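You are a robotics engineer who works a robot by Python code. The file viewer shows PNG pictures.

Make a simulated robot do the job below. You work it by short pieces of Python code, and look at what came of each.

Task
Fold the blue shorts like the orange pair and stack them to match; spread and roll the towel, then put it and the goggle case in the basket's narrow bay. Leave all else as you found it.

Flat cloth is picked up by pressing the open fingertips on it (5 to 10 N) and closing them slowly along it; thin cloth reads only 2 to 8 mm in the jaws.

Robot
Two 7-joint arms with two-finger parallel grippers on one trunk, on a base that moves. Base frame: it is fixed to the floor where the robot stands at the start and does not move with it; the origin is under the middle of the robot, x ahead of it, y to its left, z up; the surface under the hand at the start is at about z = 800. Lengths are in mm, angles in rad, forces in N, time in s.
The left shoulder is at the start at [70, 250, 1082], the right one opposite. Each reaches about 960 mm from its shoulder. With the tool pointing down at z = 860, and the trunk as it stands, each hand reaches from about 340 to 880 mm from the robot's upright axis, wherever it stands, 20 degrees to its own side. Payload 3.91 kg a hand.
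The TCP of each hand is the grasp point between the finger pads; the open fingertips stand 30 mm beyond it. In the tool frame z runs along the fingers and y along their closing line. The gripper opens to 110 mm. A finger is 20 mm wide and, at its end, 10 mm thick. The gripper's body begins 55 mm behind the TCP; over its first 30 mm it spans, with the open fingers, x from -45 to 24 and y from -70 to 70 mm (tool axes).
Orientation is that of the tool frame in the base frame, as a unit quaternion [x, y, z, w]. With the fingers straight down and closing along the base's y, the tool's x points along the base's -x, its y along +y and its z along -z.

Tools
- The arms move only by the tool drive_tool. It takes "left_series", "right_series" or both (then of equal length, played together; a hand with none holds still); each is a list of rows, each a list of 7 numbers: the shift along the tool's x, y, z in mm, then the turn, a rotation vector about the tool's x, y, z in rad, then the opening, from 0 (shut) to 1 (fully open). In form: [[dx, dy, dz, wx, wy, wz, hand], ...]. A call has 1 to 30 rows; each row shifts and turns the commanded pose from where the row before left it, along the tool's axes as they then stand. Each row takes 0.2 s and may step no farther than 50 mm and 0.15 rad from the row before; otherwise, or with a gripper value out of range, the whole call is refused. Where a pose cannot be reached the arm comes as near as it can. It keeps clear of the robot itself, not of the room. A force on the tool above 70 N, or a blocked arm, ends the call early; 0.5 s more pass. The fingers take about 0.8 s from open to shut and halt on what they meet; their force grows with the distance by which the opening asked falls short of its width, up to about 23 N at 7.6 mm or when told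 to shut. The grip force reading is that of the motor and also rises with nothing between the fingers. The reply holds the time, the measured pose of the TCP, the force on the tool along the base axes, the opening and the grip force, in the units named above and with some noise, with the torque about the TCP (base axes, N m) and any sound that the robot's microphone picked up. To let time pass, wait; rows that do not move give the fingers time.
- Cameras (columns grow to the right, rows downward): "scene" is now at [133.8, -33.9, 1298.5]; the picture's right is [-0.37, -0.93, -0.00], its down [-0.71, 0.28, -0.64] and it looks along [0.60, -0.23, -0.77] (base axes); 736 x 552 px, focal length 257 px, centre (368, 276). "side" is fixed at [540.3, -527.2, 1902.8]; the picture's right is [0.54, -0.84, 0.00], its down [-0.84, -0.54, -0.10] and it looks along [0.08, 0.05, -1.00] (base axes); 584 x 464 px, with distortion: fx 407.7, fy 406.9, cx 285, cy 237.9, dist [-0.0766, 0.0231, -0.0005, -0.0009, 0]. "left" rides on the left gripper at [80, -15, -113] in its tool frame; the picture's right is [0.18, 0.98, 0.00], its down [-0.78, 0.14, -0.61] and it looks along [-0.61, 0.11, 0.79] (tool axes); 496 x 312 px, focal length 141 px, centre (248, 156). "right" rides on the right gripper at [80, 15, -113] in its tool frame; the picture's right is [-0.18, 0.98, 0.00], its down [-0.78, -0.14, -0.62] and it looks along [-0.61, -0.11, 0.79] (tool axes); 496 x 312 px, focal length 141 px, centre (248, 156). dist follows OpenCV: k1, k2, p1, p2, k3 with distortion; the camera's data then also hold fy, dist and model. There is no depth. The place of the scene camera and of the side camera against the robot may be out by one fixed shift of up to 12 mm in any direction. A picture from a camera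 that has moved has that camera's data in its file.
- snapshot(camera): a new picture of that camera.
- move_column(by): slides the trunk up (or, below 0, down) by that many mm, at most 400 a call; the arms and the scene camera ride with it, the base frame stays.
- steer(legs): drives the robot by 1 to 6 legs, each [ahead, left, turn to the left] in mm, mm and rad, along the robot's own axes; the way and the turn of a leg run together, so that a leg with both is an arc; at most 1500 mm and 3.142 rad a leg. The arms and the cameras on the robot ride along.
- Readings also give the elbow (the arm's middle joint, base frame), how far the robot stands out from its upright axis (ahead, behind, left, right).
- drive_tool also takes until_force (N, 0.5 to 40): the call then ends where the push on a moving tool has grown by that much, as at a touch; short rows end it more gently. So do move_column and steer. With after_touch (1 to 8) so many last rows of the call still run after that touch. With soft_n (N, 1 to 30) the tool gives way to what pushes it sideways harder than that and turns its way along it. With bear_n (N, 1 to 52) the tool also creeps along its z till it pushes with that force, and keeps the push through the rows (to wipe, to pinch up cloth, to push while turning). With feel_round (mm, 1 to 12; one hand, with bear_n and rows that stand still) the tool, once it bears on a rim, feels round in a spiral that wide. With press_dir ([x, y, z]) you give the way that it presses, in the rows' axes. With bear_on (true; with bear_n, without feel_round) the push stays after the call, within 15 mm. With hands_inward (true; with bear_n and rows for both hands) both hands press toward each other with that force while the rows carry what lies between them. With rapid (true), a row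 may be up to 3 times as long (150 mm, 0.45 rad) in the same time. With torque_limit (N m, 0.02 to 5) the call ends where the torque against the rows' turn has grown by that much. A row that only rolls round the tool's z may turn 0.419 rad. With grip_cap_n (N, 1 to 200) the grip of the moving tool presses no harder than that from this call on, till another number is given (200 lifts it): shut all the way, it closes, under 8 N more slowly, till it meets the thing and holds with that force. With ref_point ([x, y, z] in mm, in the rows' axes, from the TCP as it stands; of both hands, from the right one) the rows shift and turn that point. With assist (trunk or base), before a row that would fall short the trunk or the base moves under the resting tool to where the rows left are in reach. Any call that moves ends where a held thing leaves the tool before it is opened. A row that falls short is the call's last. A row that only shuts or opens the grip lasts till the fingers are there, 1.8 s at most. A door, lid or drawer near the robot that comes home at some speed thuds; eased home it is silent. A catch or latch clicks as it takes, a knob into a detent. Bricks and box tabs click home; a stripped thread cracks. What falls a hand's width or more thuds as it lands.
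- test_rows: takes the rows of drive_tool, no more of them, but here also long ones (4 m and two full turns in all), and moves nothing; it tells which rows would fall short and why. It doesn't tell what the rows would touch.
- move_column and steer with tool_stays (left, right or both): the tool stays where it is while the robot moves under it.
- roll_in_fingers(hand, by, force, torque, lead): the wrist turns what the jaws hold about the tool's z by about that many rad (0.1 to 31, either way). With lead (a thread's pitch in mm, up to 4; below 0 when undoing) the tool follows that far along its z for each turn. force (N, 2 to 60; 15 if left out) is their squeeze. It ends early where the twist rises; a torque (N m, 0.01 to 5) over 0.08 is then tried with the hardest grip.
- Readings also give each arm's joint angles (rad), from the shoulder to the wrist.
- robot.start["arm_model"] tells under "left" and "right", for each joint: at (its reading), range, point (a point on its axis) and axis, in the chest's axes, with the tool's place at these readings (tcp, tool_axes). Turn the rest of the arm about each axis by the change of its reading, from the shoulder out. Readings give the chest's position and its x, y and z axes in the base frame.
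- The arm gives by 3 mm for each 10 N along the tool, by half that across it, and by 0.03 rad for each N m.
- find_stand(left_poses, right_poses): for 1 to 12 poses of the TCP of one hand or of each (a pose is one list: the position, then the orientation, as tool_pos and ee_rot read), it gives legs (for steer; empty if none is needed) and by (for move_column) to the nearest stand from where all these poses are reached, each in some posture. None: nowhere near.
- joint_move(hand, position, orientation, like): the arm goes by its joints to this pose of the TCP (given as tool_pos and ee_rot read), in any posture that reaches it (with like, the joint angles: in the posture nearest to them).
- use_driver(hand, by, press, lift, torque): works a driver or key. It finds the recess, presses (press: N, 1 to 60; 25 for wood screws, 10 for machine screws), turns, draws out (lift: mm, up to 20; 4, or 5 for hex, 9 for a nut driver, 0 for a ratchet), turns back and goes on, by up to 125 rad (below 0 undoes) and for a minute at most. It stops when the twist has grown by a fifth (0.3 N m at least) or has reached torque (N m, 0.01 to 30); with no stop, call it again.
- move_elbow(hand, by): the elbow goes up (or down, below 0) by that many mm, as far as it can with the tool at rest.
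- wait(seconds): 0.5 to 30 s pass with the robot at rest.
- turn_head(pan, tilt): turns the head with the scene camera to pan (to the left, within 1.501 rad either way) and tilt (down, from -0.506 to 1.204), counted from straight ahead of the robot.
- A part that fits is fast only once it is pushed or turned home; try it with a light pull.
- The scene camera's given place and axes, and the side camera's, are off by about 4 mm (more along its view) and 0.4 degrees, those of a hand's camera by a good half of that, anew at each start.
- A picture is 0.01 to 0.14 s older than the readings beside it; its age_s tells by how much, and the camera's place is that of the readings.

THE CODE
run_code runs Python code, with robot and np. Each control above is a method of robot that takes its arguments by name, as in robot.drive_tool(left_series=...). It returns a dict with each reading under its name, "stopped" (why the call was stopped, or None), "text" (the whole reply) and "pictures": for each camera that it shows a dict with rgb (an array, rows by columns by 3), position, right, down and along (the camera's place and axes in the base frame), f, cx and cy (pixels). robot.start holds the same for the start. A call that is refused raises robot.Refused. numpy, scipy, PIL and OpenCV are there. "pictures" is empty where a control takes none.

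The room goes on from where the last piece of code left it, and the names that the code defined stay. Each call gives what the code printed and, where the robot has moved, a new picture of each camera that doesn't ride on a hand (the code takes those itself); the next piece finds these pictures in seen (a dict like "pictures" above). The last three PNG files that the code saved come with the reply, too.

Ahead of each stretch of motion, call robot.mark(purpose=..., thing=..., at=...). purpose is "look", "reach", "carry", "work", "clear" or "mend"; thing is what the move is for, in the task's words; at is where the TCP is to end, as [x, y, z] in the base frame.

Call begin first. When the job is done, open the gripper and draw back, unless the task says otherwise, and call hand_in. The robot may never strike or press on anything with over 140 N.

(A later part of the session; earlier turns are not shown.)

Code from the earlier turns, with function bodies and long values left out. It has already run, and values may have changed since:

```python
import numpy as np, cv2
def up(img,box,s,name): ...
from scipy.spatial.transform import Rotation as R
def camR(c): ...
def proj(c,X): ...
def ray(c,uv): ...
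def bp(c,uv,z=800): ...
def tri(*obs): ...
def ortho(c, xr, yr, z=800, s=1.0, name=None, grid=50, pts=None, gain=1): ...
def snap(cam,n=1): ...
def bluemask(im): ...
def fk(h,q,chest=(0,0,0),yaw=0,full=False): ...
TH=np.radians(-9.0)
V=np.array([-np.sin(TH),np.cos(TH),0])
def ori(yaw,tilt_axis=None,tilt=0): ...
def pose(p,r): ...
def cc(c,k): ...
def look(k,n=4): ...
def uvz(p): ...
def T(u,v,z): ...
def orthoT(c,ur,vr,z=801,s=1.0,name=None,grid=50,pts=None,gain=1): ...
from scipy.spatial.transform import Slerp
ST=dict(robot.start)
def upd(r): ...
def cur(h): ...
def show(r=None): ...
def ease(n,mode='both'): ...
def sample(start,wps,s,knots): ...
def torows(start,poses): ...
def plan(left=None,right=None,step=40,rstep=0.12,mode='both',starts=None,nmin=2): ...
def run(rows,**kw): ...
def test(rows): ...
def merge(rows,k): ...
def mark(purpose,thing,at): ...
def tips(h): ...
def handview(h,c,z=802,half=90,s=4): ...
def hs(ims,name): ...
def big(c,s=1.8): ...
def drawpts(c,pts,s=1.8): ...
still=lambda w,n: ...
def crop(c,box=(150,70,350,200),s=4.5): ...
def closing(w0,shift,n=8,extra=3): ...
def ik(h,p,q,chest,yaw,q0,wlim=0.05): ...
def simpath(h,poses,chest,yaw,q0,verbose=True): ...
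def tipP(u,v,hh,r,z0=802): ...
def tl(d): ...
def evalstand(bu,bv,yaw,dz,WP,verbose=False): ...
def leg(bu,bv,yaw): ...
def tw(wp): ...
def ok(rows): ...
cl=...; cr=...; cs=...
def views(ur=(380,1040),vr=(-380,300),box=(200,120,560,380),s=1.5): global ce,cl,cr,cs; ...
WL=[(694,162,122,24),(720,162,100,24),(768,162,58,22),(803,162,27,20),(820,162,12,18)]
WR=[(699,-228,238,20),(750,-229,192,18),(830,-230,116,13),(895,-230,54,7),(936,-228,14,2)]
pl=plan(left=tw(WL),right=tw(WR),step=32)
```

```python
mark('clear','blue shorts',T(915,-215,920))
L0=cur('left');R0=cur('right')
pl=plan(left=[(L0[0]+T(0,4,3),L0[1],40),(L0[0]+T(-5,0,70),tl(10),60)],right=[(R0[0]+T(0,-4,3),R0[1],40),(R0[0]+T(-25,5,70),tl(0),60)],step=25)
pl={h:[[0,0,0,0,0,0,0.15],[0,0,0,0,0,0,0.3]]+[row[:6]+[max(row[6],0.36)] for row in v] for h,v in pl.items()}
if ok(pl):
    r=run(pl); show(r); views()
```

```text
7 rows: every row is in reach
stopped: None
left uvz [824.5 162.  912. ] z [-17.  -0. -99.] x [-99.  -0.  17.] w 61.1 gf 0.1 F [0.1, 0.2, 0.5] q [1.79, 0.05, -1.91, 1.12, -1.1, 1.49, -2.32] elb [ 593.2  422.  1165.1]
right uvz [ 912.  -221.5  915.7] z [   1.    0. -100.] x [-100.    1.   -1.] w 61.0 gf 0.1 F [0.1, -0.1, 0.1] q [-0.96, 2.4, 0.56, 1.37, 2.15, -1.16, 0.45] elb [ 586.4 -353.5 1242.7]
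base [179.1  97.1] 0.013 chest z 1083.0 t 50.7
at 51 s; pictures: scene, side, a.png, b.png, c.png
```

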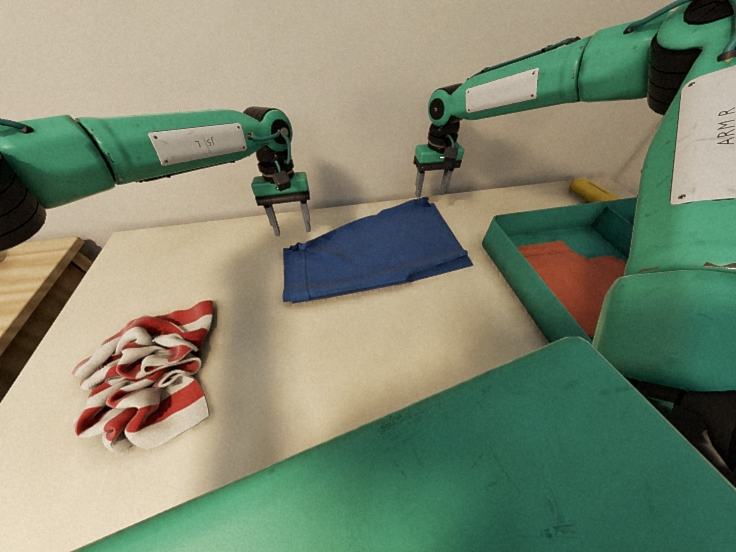

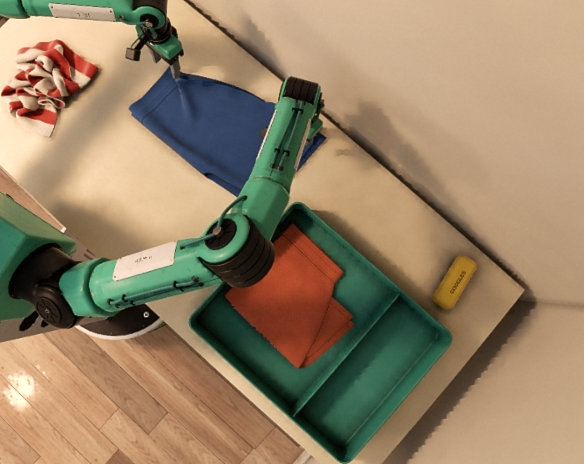

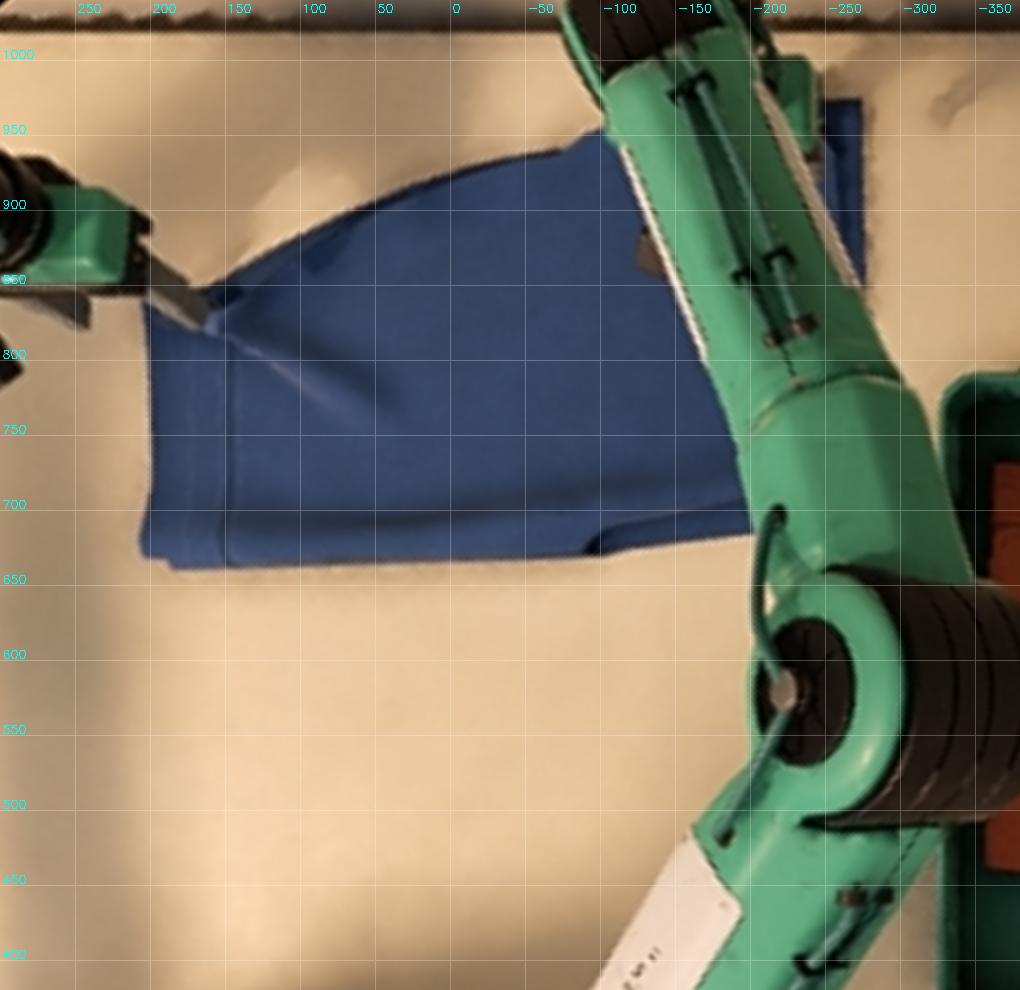

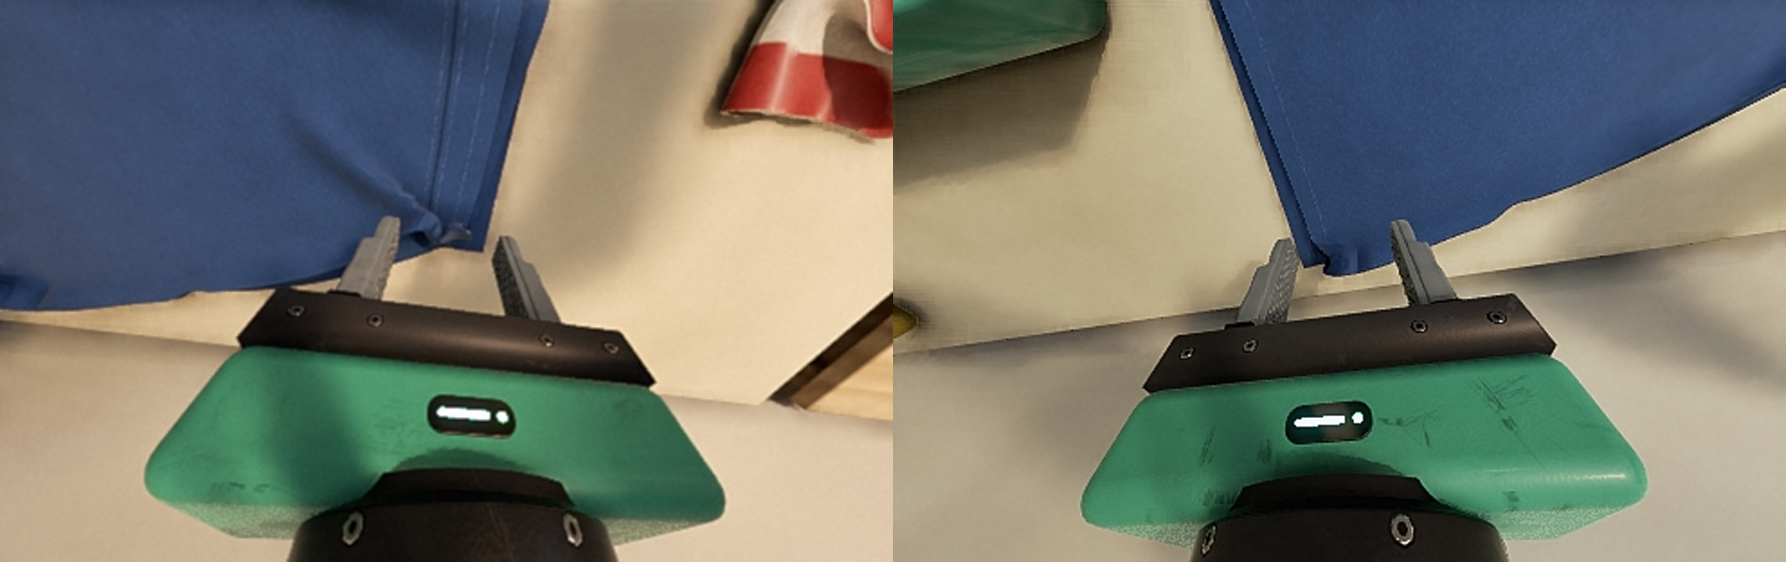

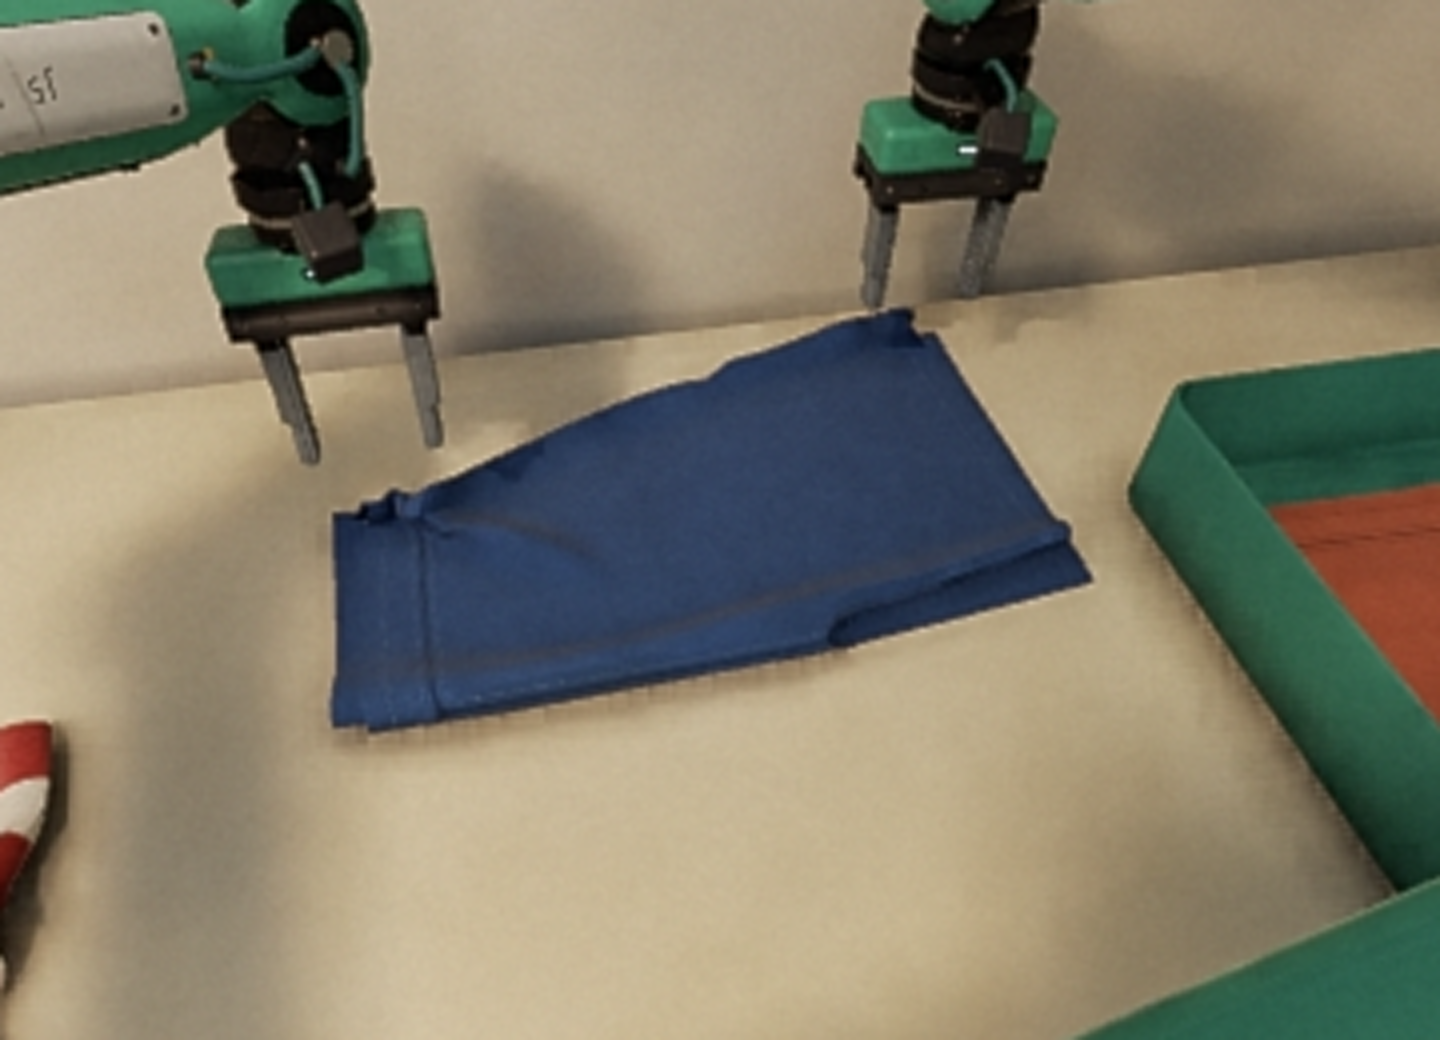

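```python
def O(yawdeg,tiltdeg=0,axis=None):
    return ori(TH+np.radians(yawdeg),V if axis is None else axis,np.radians(tiltdeg))
def interp(ps,n=4):
    out=[]
    for (p0,r0),(p1,r1) in zip(ps[:-1],ps[1:]):
        sl=Slerp([0,1],R.concatenate([r0,r1]))
        for t in np.arange(1,n+1)/n: out.append((p0+(p1-p0)*t,sl(t)))
    return out
def simseq(h,seq,q0,verbose=True):
    q=np.array(q0); worst=0
    for i in range(1,len(seq)):
        (p0,r0,b0),(p1,r1,b1)=seq[i-1],seq[i]; w=0
        for k,(p,r) in enumerate(interp([(p0,r0),(p1,r1)],4)):
            b=np.array(b0)+(np.array(b1)-np.array(b0))*(k+1)/4
            ch=T(b[0],b[1],b[3]); q,e,er=ik(h,p,r,ch,TH+b[2],q); w=max(w,e+100*er)
        if verbose: print(h[0],uvz(p),'err %.0f'%w,np.round(q,2).tolist(),'elb',uvz(fk(h,q,ch,TH+b[2],True)[2][3]))
        worst=max(worst,w)
    return q,worst
def bnow():
    b=ST['robot x, y, heading']; u=uvz([b[0],b[1],0]); return (u[0]+3,u[1],b[2]-TH,ST['chest position'][2])
B0=bnow(); B1=(240,50,0.12,1082); B2=(70,-330,0,1082)
def pair(mu,mv,ang,z,d=187):
    e=np.array([np.cos(np.radians(ang)),np.sin(np.radians(ang))])*d/2
    return T(mu-e[0],mv-e[1],z),T(mu+e[0],mv+e[1],z)
seq={'left':[(cur('left')[0],cur('left')[1],B0),(T(760,60,930),O(90),B0),(T(706,-70,900),O(179),B1)],'right':[(cur('right')[0],cur('right')[1],B0),(T(870,-200,930),O(90),B0),(T(893,-70,900),O(179),B1)]}
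for (mu,mv,ang,z,B,tilt) in [(800,-70,0,835,B1,0),(800,-70,0,1060,B1,0),(800,-60,-45,1140,B1,0),(800,-50,-83,1180,B1,0),(630,-492,-90,1180,B2,0),(725,-492,-90,1070,B2,0),(600,-492,-90,950,B2,-10),(475,-492,-90,845,B2,-20)]:
    a,b=pair(mu,mv,ang,z); seq['left'].append((a,O(180+ang,tilt),B)); seq['right'].append((b,O(180+ang,tilt),B))
for h in seq: simseq(h,seq[h],ST[h+'_joint angles'])
# hand model overlay
def box(h,x0,x1,y0,y1,z0,z1):
    p,q,w=cur(h); return [p+q.apply([x,y,z]) for x in(x0,x1) for y in(y0,y1) for z in(z0,z1)]
def wire(im,c,pts,s,off,col=(255,0,255)):
    uv=(proj(c,np.array(pts))+0.5-np.array(off))*s-0.5
    for i in range(8):
        for k in(1,2,4):
            if i&k==0: cv2.line(im,tuple(uv[i].round().astype(int).tolist()),tuple(uv[i|k].round().astype(int).tolist()),col,1)
ims=[]
for c,bx in[(ce,(235,90,335,245)),(cs,(105,0,205,100))]:
    im=crop(c,bx,7); wire(im,c,box('left',-45,24,-70,70,-55,-115),7,bx[:2]); wire(im,c,box('left',70,115,-35,5,-105,-150),7,bx[:2],(255,255,0)); ims.append(im)
hs(ims,'a.png')
```

```text
l [760.  60. 930.] err 0 [1.81, -0.04, -1.8, 1.33, -1.27, 1.4, -0.42] elb [ 593.7  386.3 1175.7]
l [706. -70. 900.] err 0 [1.76, -0.11, -1.75, 1.57, -1.37, 1.38, 1.51] elb [ 669.3  292.6 1156.2]
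l [706.5 -70.  835. ] err 0 [1.59, -0.11, -1.74, 1.56, -1.55, 1.4, 1.54] elb [ 676.2  294.  1087. ]
l [ 706.5  -70.  1060. ] err 0 [2.06, -0.1, -1.65, 1.47, -1.07, 1.5, 1.41] elb [ 631.1  292.3 1266.6]
l [ 733.9    6.1 1140. ] err 0 [2.23, 0.05, -1.73, 1.45, -0.91, 1.55, 0.44] elb [ 592.2  348.4 1324.6]
l [ 788.6   42.8 1180. ] err 0 [2.28, 0.05, -1.83, 1.26, -0.84, 1.62, -0.44] elb [ 580.7  347.9 1339. ]
l [ 630.  -398.5 1180. ] err 0 [2.28, 0.04, -1.87, 1.22, -0.82, 1.62, -0.49] elb [ 443.1  -80.  1339.9]
l [ 725.  -398.5 1070. ] err 0 [2.02, -0.02, -1.88, 1.01, -1.03, 1.57, -0.61] elb [ 498.8 -105.2 1251. ]
l [ 600.  -398.5  950. ] err 0 [1.92, 0.14, -1.82, 1.7, -1.42, 1.33, -0.06] elb [ 513.   -40.  1213.6]
l [ 475.  -398.5  845. ] err 0 [1.75, 0.06, -1.88, 2.08, -1.88, 1.38, 0.5] elb [ 531.5  -71.7 1148.7]
r [ 870. -200.  930.] err 0 [-0.92, 2.32, 0.63, 1.52, 2.05, -1.21, -0.99] elb [ 568.1 -375.7 1243.5]
r [893. -70. 900.] err 20 [-1.12, 2.54, 0.94, 1.64, 1.94, -1.2, -2.15] elb [ 668.5 -363.8 1220.4]
r [893.5 -70.  835. ] err 46 [-1.12, 2.54, 0.81, 1.7, 1.92, -1.04, -2.16] elb [ 668.7 -365.2 1218.2]
r [ 893.5  -70.  1060. ] err 24 [-1.11, 2.54, 1.3, 1.49, 1.95, -1.6, -2.18] elb [ 665.4 -361.6 1230.4]
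r [ 866.1 -126.1 1140. ] err 0 [-0.84, 2.47, 1.1, 1.51, 2.12, -1.64, -1.51] elb [ 609.1 -390.6 1294.4]
r [ 811.4 -142.8 1180. ] err 0 [-0.69, 2.41, 1.07, 1.63, 2.2, -1.68, -0.81] elb [ 567.7 -416.7 1316.2]
r [ 630.  -585.5 1180. ] err 0 [-0.73, 2.43, 1.09, 1.58, 2.18, -1.69, -0.82] elb [ 352.4 -824.3 1313.5]
r [ 725.  -585.5 1070. ] err 0 [-0.98, 2.52, 1.07, 1.4, 2.06, -1.54, -0.92] elb [ 420.  -795.9 1263.6]
r [ 600.  -585.5  950. ] err 0 [-0.83, 2.32, 0.79, 2.05, 1.78, -1.1, -0.54] elb [ 354.2 -860.3 1265.5]
r [ 475.  -585.5  845. ] err 8 [-0.87, 2.27, 0.51, 2.48, 1.04, -0.93, 0.1] elb [ 351.2 -876.1 1242.4]
at 51 s; pictures: a.png
```

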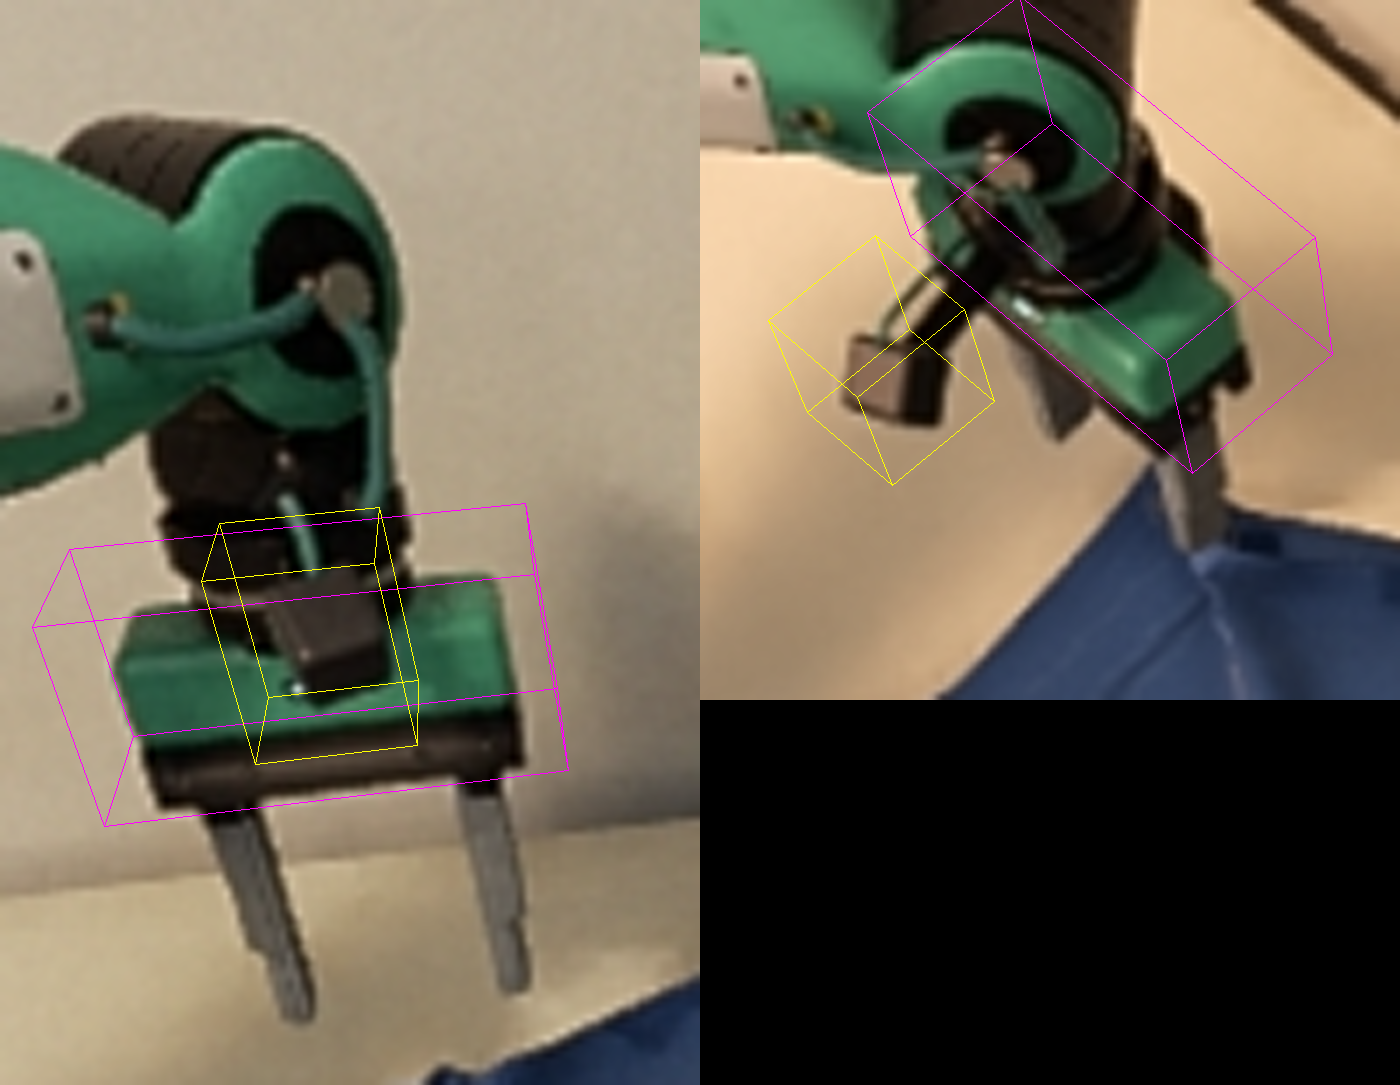

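```python
for B1 in [(250,120,0.17,1082),(260,130,0.17,1082),(250,150,0.17,1082),(250,110,0.25,1082)]:
    out=[]
    for h,u in[('left',706),('right',903)]:
        s=[(cur(h)[0],cur(h)[1],B0),(T(u-70,-100,920),O(90),B0),(T(u,-70,900),O(179),B1),(T(u,-70,835),O(180),B1),(T(u,-70,1060),O(180),B1)]
        q,w=simseq(h,s,ST[h+'_joint angles'],False); out.append(round(w))
    print(B1,out)
B1=(258,135,0.17)
db=T(B1[0]-uvz([*ST['robot x, y, heading'][:2],0])[0],B1[1]-B0[1],0)
print(uvz(db))
pl=plan(left=[(T(730,30,935),O(85),80),(T(706,-70,900)-db,O(179.9),80)],right=[(T(855,-190,925),O(85),80),(T(903,-70,900)-db,O(179.9),80)],step=40,rstep=0.135)
ok(pl)
```

```text
(250, 120, 0.17, 1082) [0, 0]
(260, 130, 0.17, 1082) [0, 0]
(250, 150, 0.17, 1082) [12, 0]
(250, 110, 0.25, 1082) [6, 0]
[78.9 37.9  0. ]
24 rows: every row is in reach
at 51 s; pictures: scene, side
```

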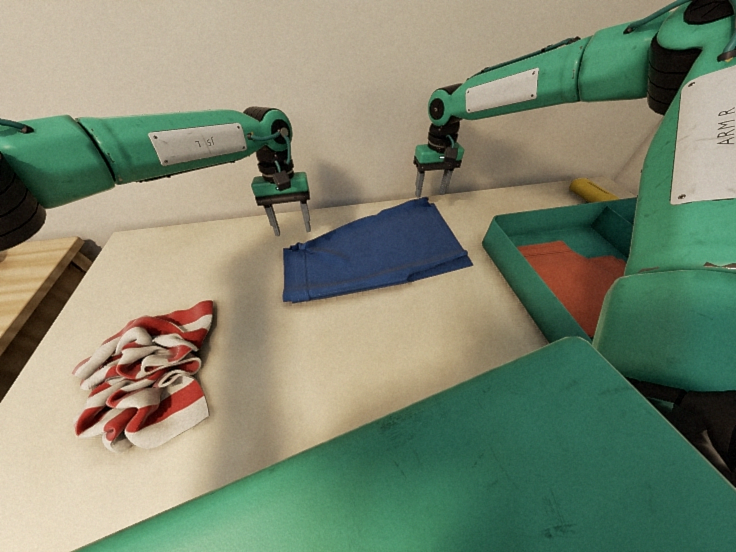

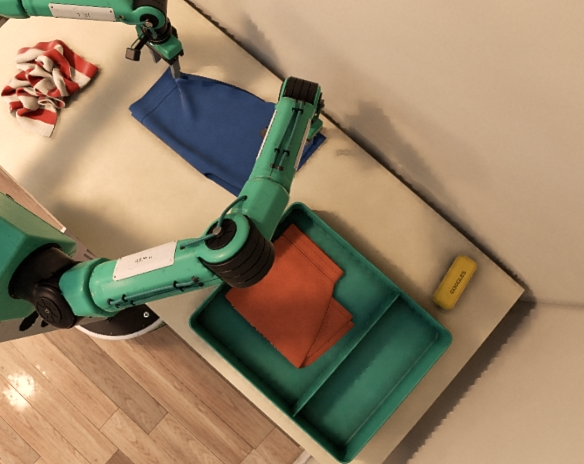

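```python
mark('reach','blue shorts',T(706,-70,835))
B1=(255,122,0.17); b=uvz([*ST['robot x, y, heading'][:2],0]); db=T(B1[0]-b[0],B1[1]-b[1],0)
pl=plan(left=[(T(710,55,925),O(88),80),(T(700,-70,895)-db,O(179.9),80)],right=[(T(858,-180,920),O(88),80),(T(897,-70,895)-db,O(179.9),80)],step=40,rstep=0.135)
if ok(pl):
    r=run(pl); show(r)
    if not r['stopped']:
        r=upd(robot.steer(legs=[leg(*B1)])); show(r)
    views(); hs([handview('left',cl,808,130,3),handview('right',cr,808,130,3)],'c.png')
```

```text
24 rows: every row is in reach
stopped: None
left uvz [623.3 -94.3 895.3] z [  -0.   -0. -100.] x [100.  -1.  -0.] w 80.2 gf 0.0 F [0.1, 0.1, 0.5] q [1.97, -0.38, -1.9, 1.42, -1.1, 1.18, 1.47] elb [ 568.   249.8 1220.1]
right uvz [821.9 -95.4 894.8] z [  -0.   -0. -100.] x [100.   0.  -0.] w 79.0 gf 0.0 F [0.4, -0.2, 0.2] q [-1.05, 2.37, 0.84, 1.73, 1.9, -1.2, -2.22] elb [ 595.4 -358.3 1219. ]
base [179.1  97.1] 0.013 chest z 1082.7 t 56.1
stopped: None
left uvz [697.8 -71.  895.6] z [  -0.   -0. -100.] x [100.  -1.  -0.] w 80.2 gf 0.1 F [-0.1, 0.0, 0.2] q [1.8, -0.34, -1.76, 1.43, -1.31, 1.34, 1.53] elb [ 664.6  291.6 1165. ]
right uvz [896.6 -71.6 894.9] z [  -0.   -0. -100.] x [100.  -0.  -0.] w 79.0 gf 0.0 F [0.0, 0.2, 0.3] q [-1.05, 2.37, 0.84, 1.73, 1.9, -1.2, -2.21] elb [ 669.6 -334.4 1218.8]
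base [258.1 123.6] 0.008 chest z 1083.2 t 58.6
at 59 s; pictures: scene, side, a.png, b.png, c.png
```

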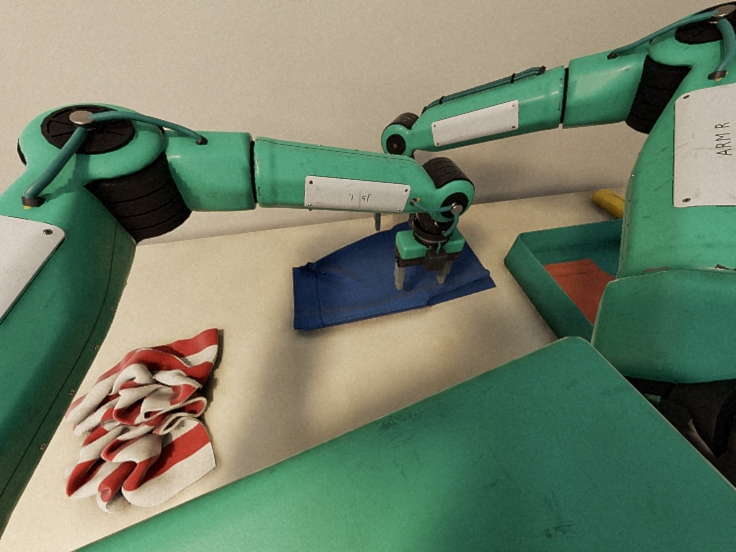

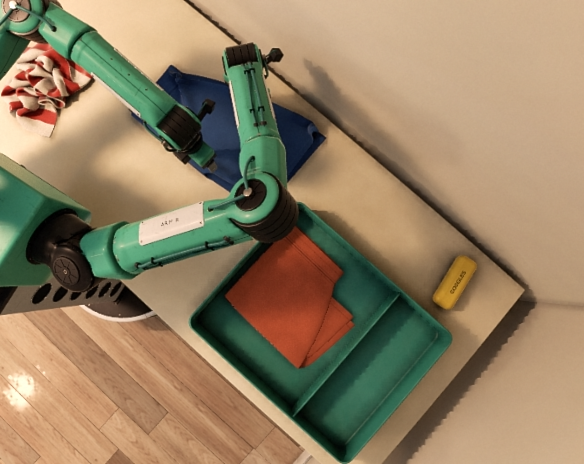

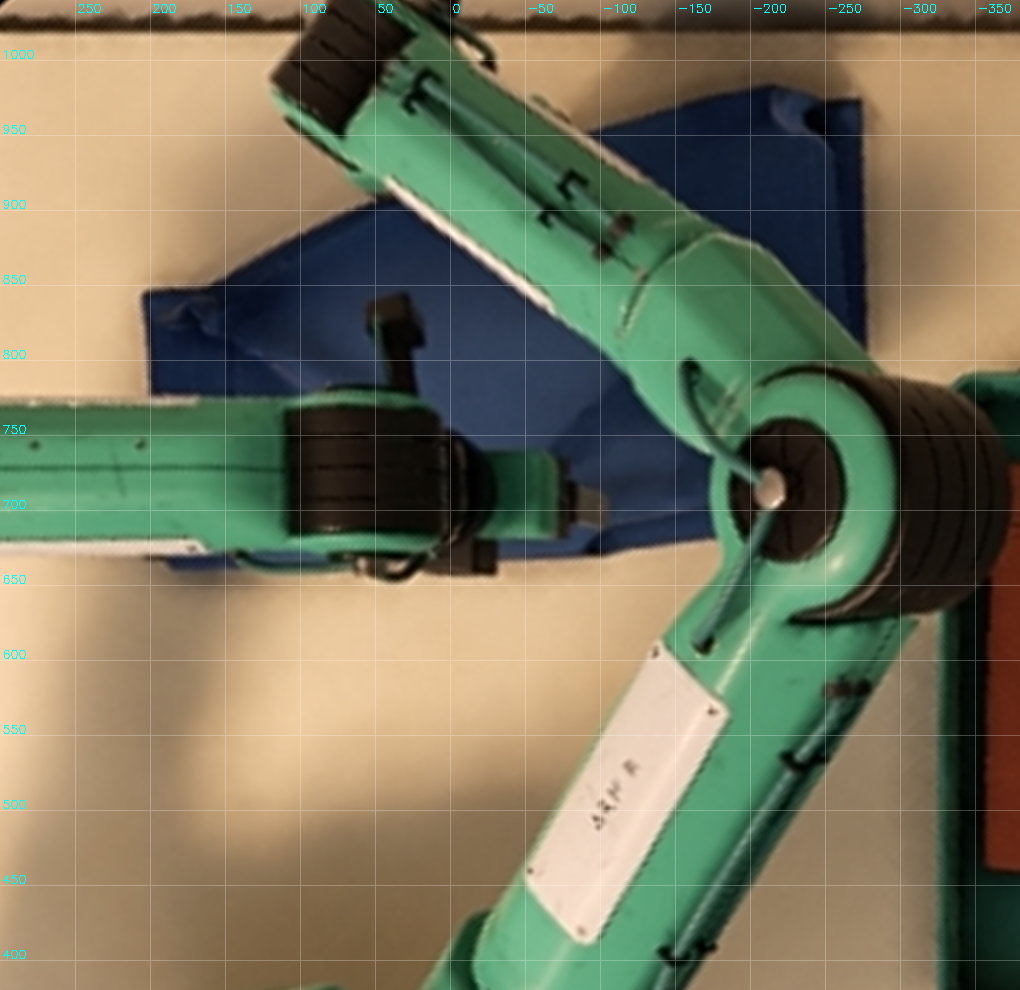

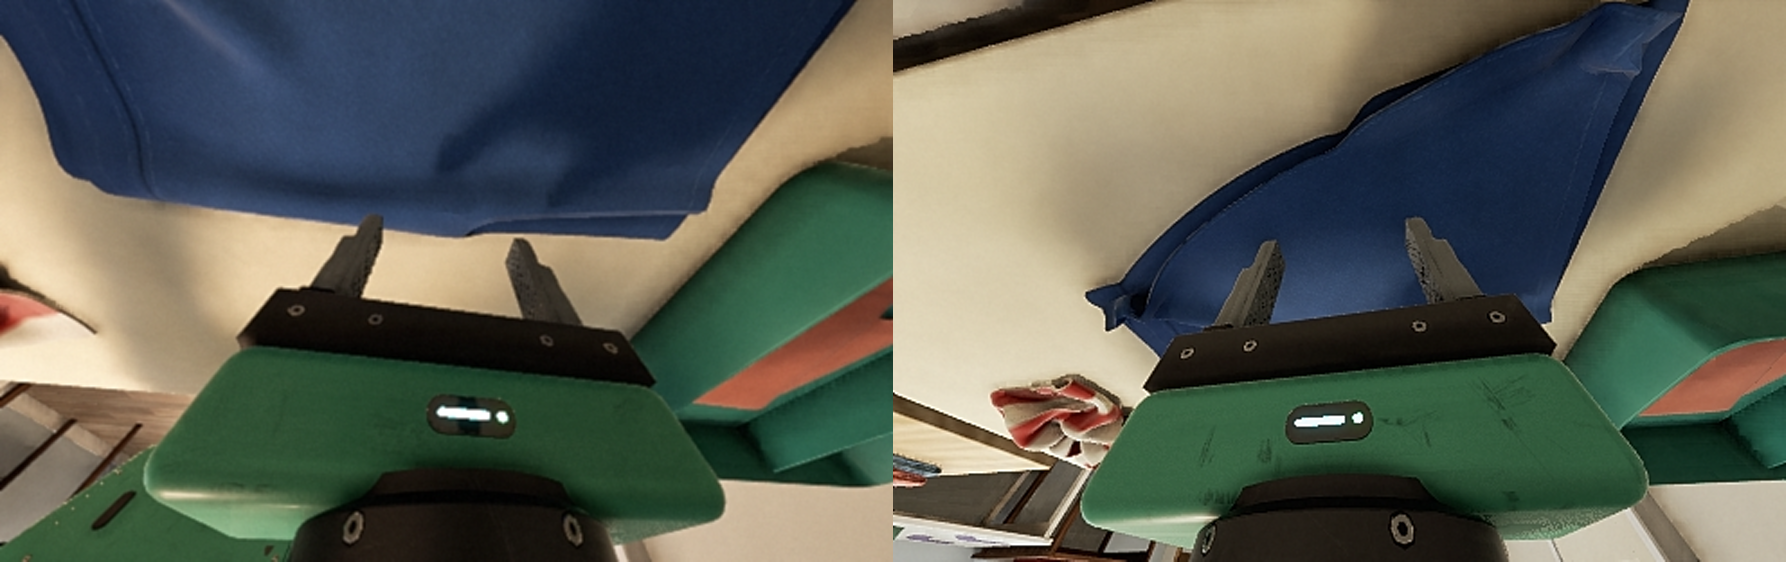

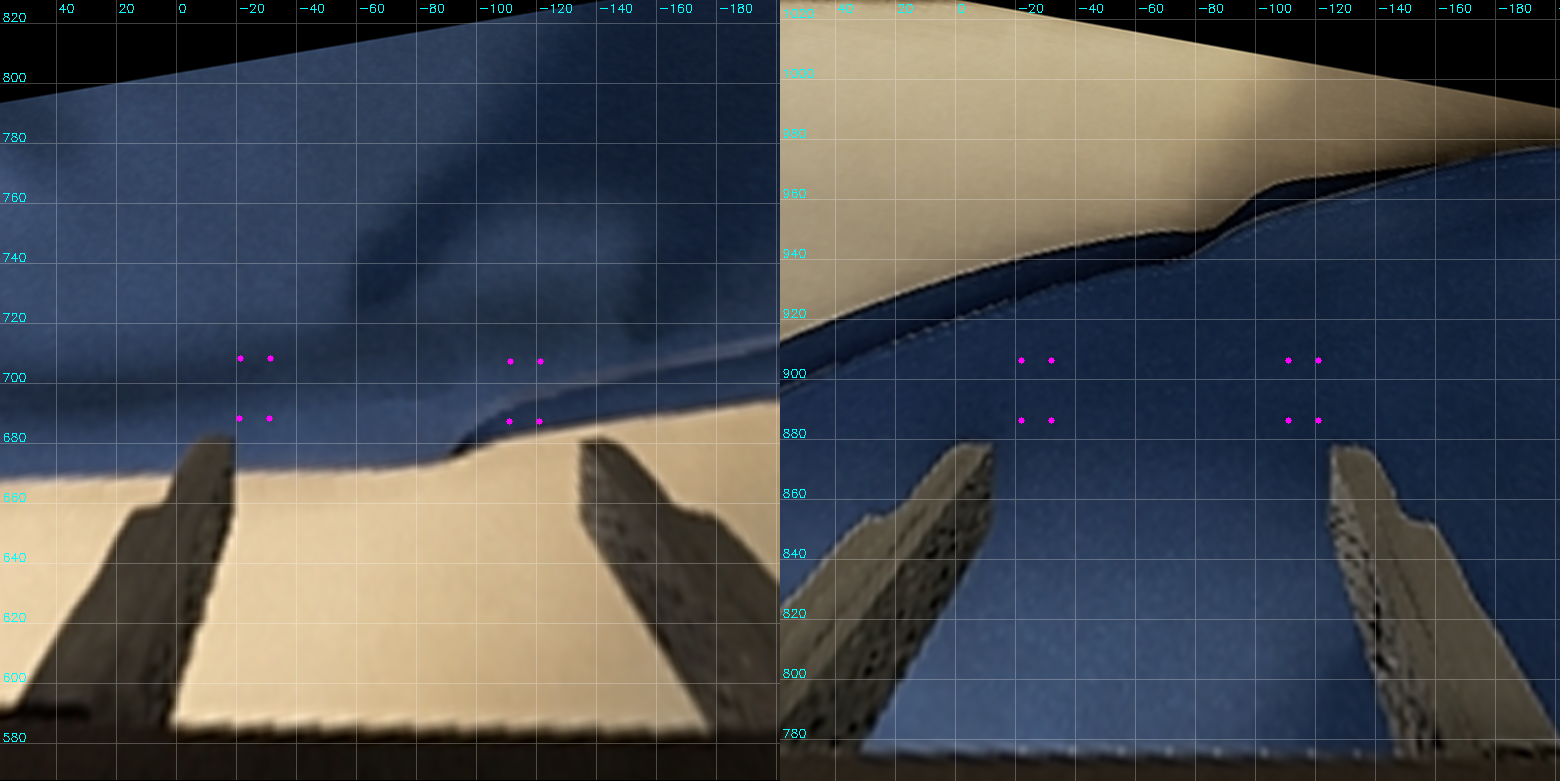

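```python
pl=plan(left=[(T(712,-72,846),O(180),76)],right=[(T(905,-72,846),O(180),76)],step=25)
if ok(pl):
    r=run(pl)
    r=run({'left_series':still(76,5),'right_series':still(76,5)},bear_n=9); show(r)
    cl=look('left'); cr=look('right'); hs([big(cl),big(cr)],'b.png')
```

```text
4 rows: every row is in reach
stopped: None
left uvz [712.  -72.3 832.9] z [  -0.   -0. -100.] x [100.  -0.  -0.] w 77.0 gf 0.1 F [0.3, 0.6, 4.8] q [1.71, -0.36, -1.85, 1.36, -1.37, 1.27, 1.51] elb [ 669.   283.1 1128. ]
right uvz [905.3 -71.5 837. ] z [  -0.   -0. -100.] x [100.  -0.  -0.] w 76.0 gf 0.1 F [-1.3, -0.1, 8.4] q [-1.15, 2.4, 0.82, 1.69, 1.85, -1.1, -2.22] elb [ 687.9 -322.3 1194. ]
base [258.  123.6] 0.008 chest z 1083.2 t 61.9
at 62 s; pictures: scene, side, b.png
```

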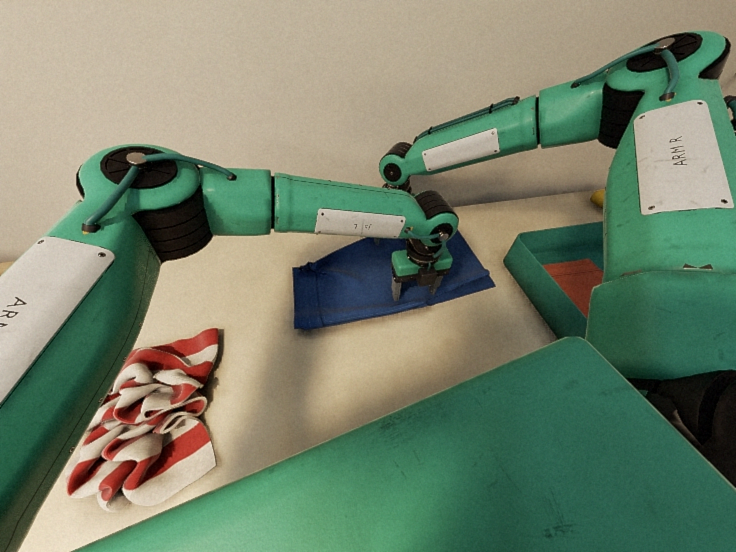

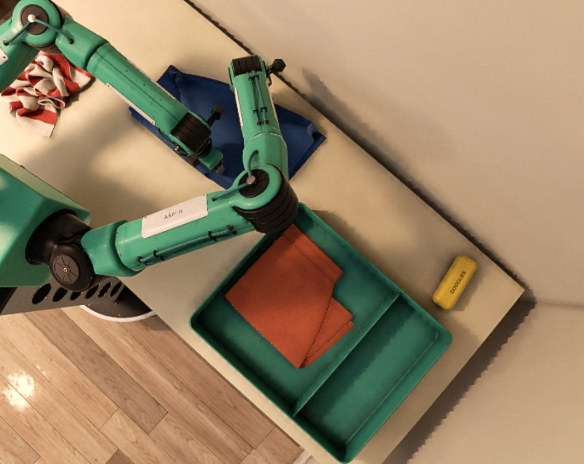

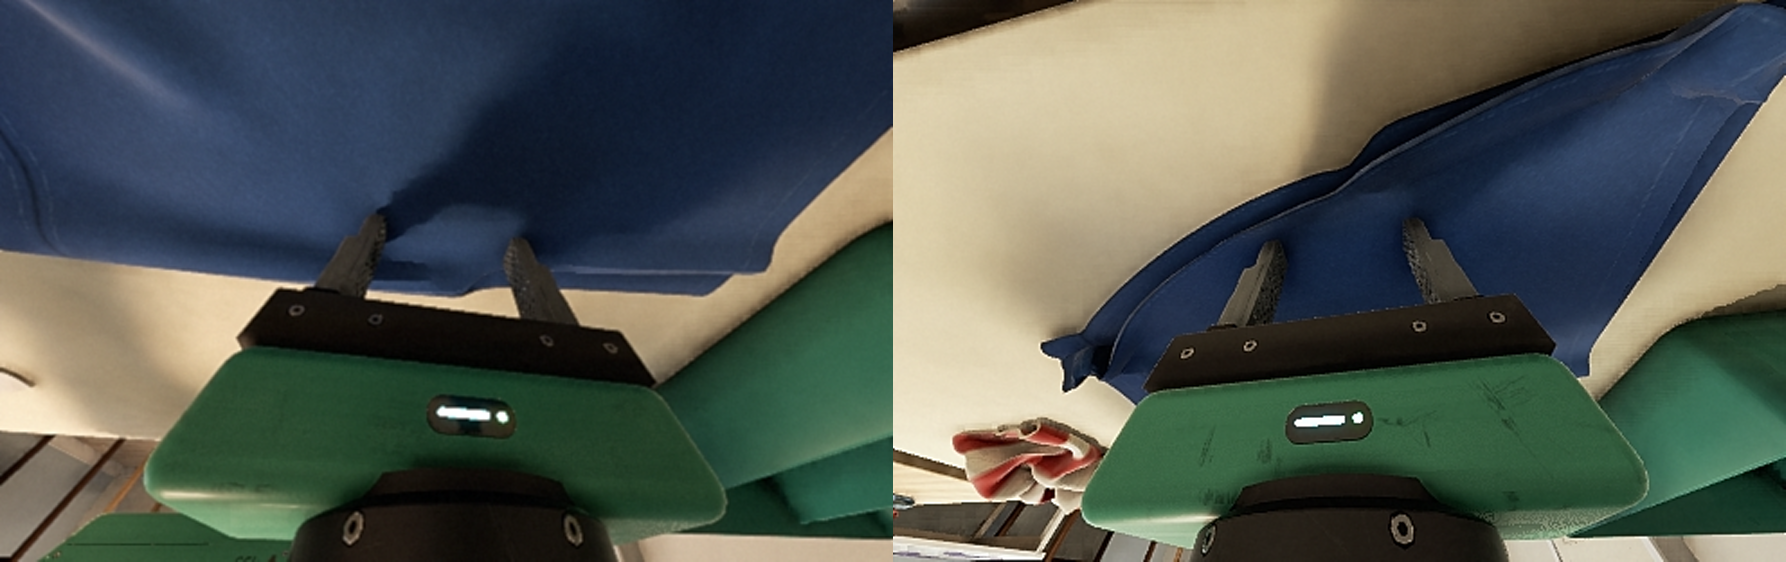

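```python
rows=still(76,2)+closing(76,(0,0),n=11,extra=3)
r=run({'left_series':rows,'right_series':rows},bear_n=9); show(r)
views(); hs([np.clip(crop(cl)*1.5,0,255).astype(np.uint8),np.clip(crop(cr)*1.5,0,255).astype(np.uint8)],'c.png')
```

```text
stopped: None
left uvz [713.  -71.2 833.7] z [   0.    0. -100.] x [100.   0.   0.] w 10.8 gf 22.2 F [2.2, 0.6, 9.1] q [1.71, -0.36, -1.85, 1.36, -1.37, 1.28, 1.52] elb [ 668.2  283.  1129. ]
right uvz [905.3 -71.2 838.1] z [   0.    0. -100.] x [100.   0.   0.] w 11.2 gf 21.7 F [-1.6, -0.2, 9.3] q [-1.15, 2.4, 0.82, 1.69, 1.84, -1.09, -2.22] elb [ 687.2 -323.5 1195.1]
base [258.  123.6] 0.008 chest z 1083.1 t 65.8
at 66 s; pictures: scene, side, a.png, b.png, c.png
```

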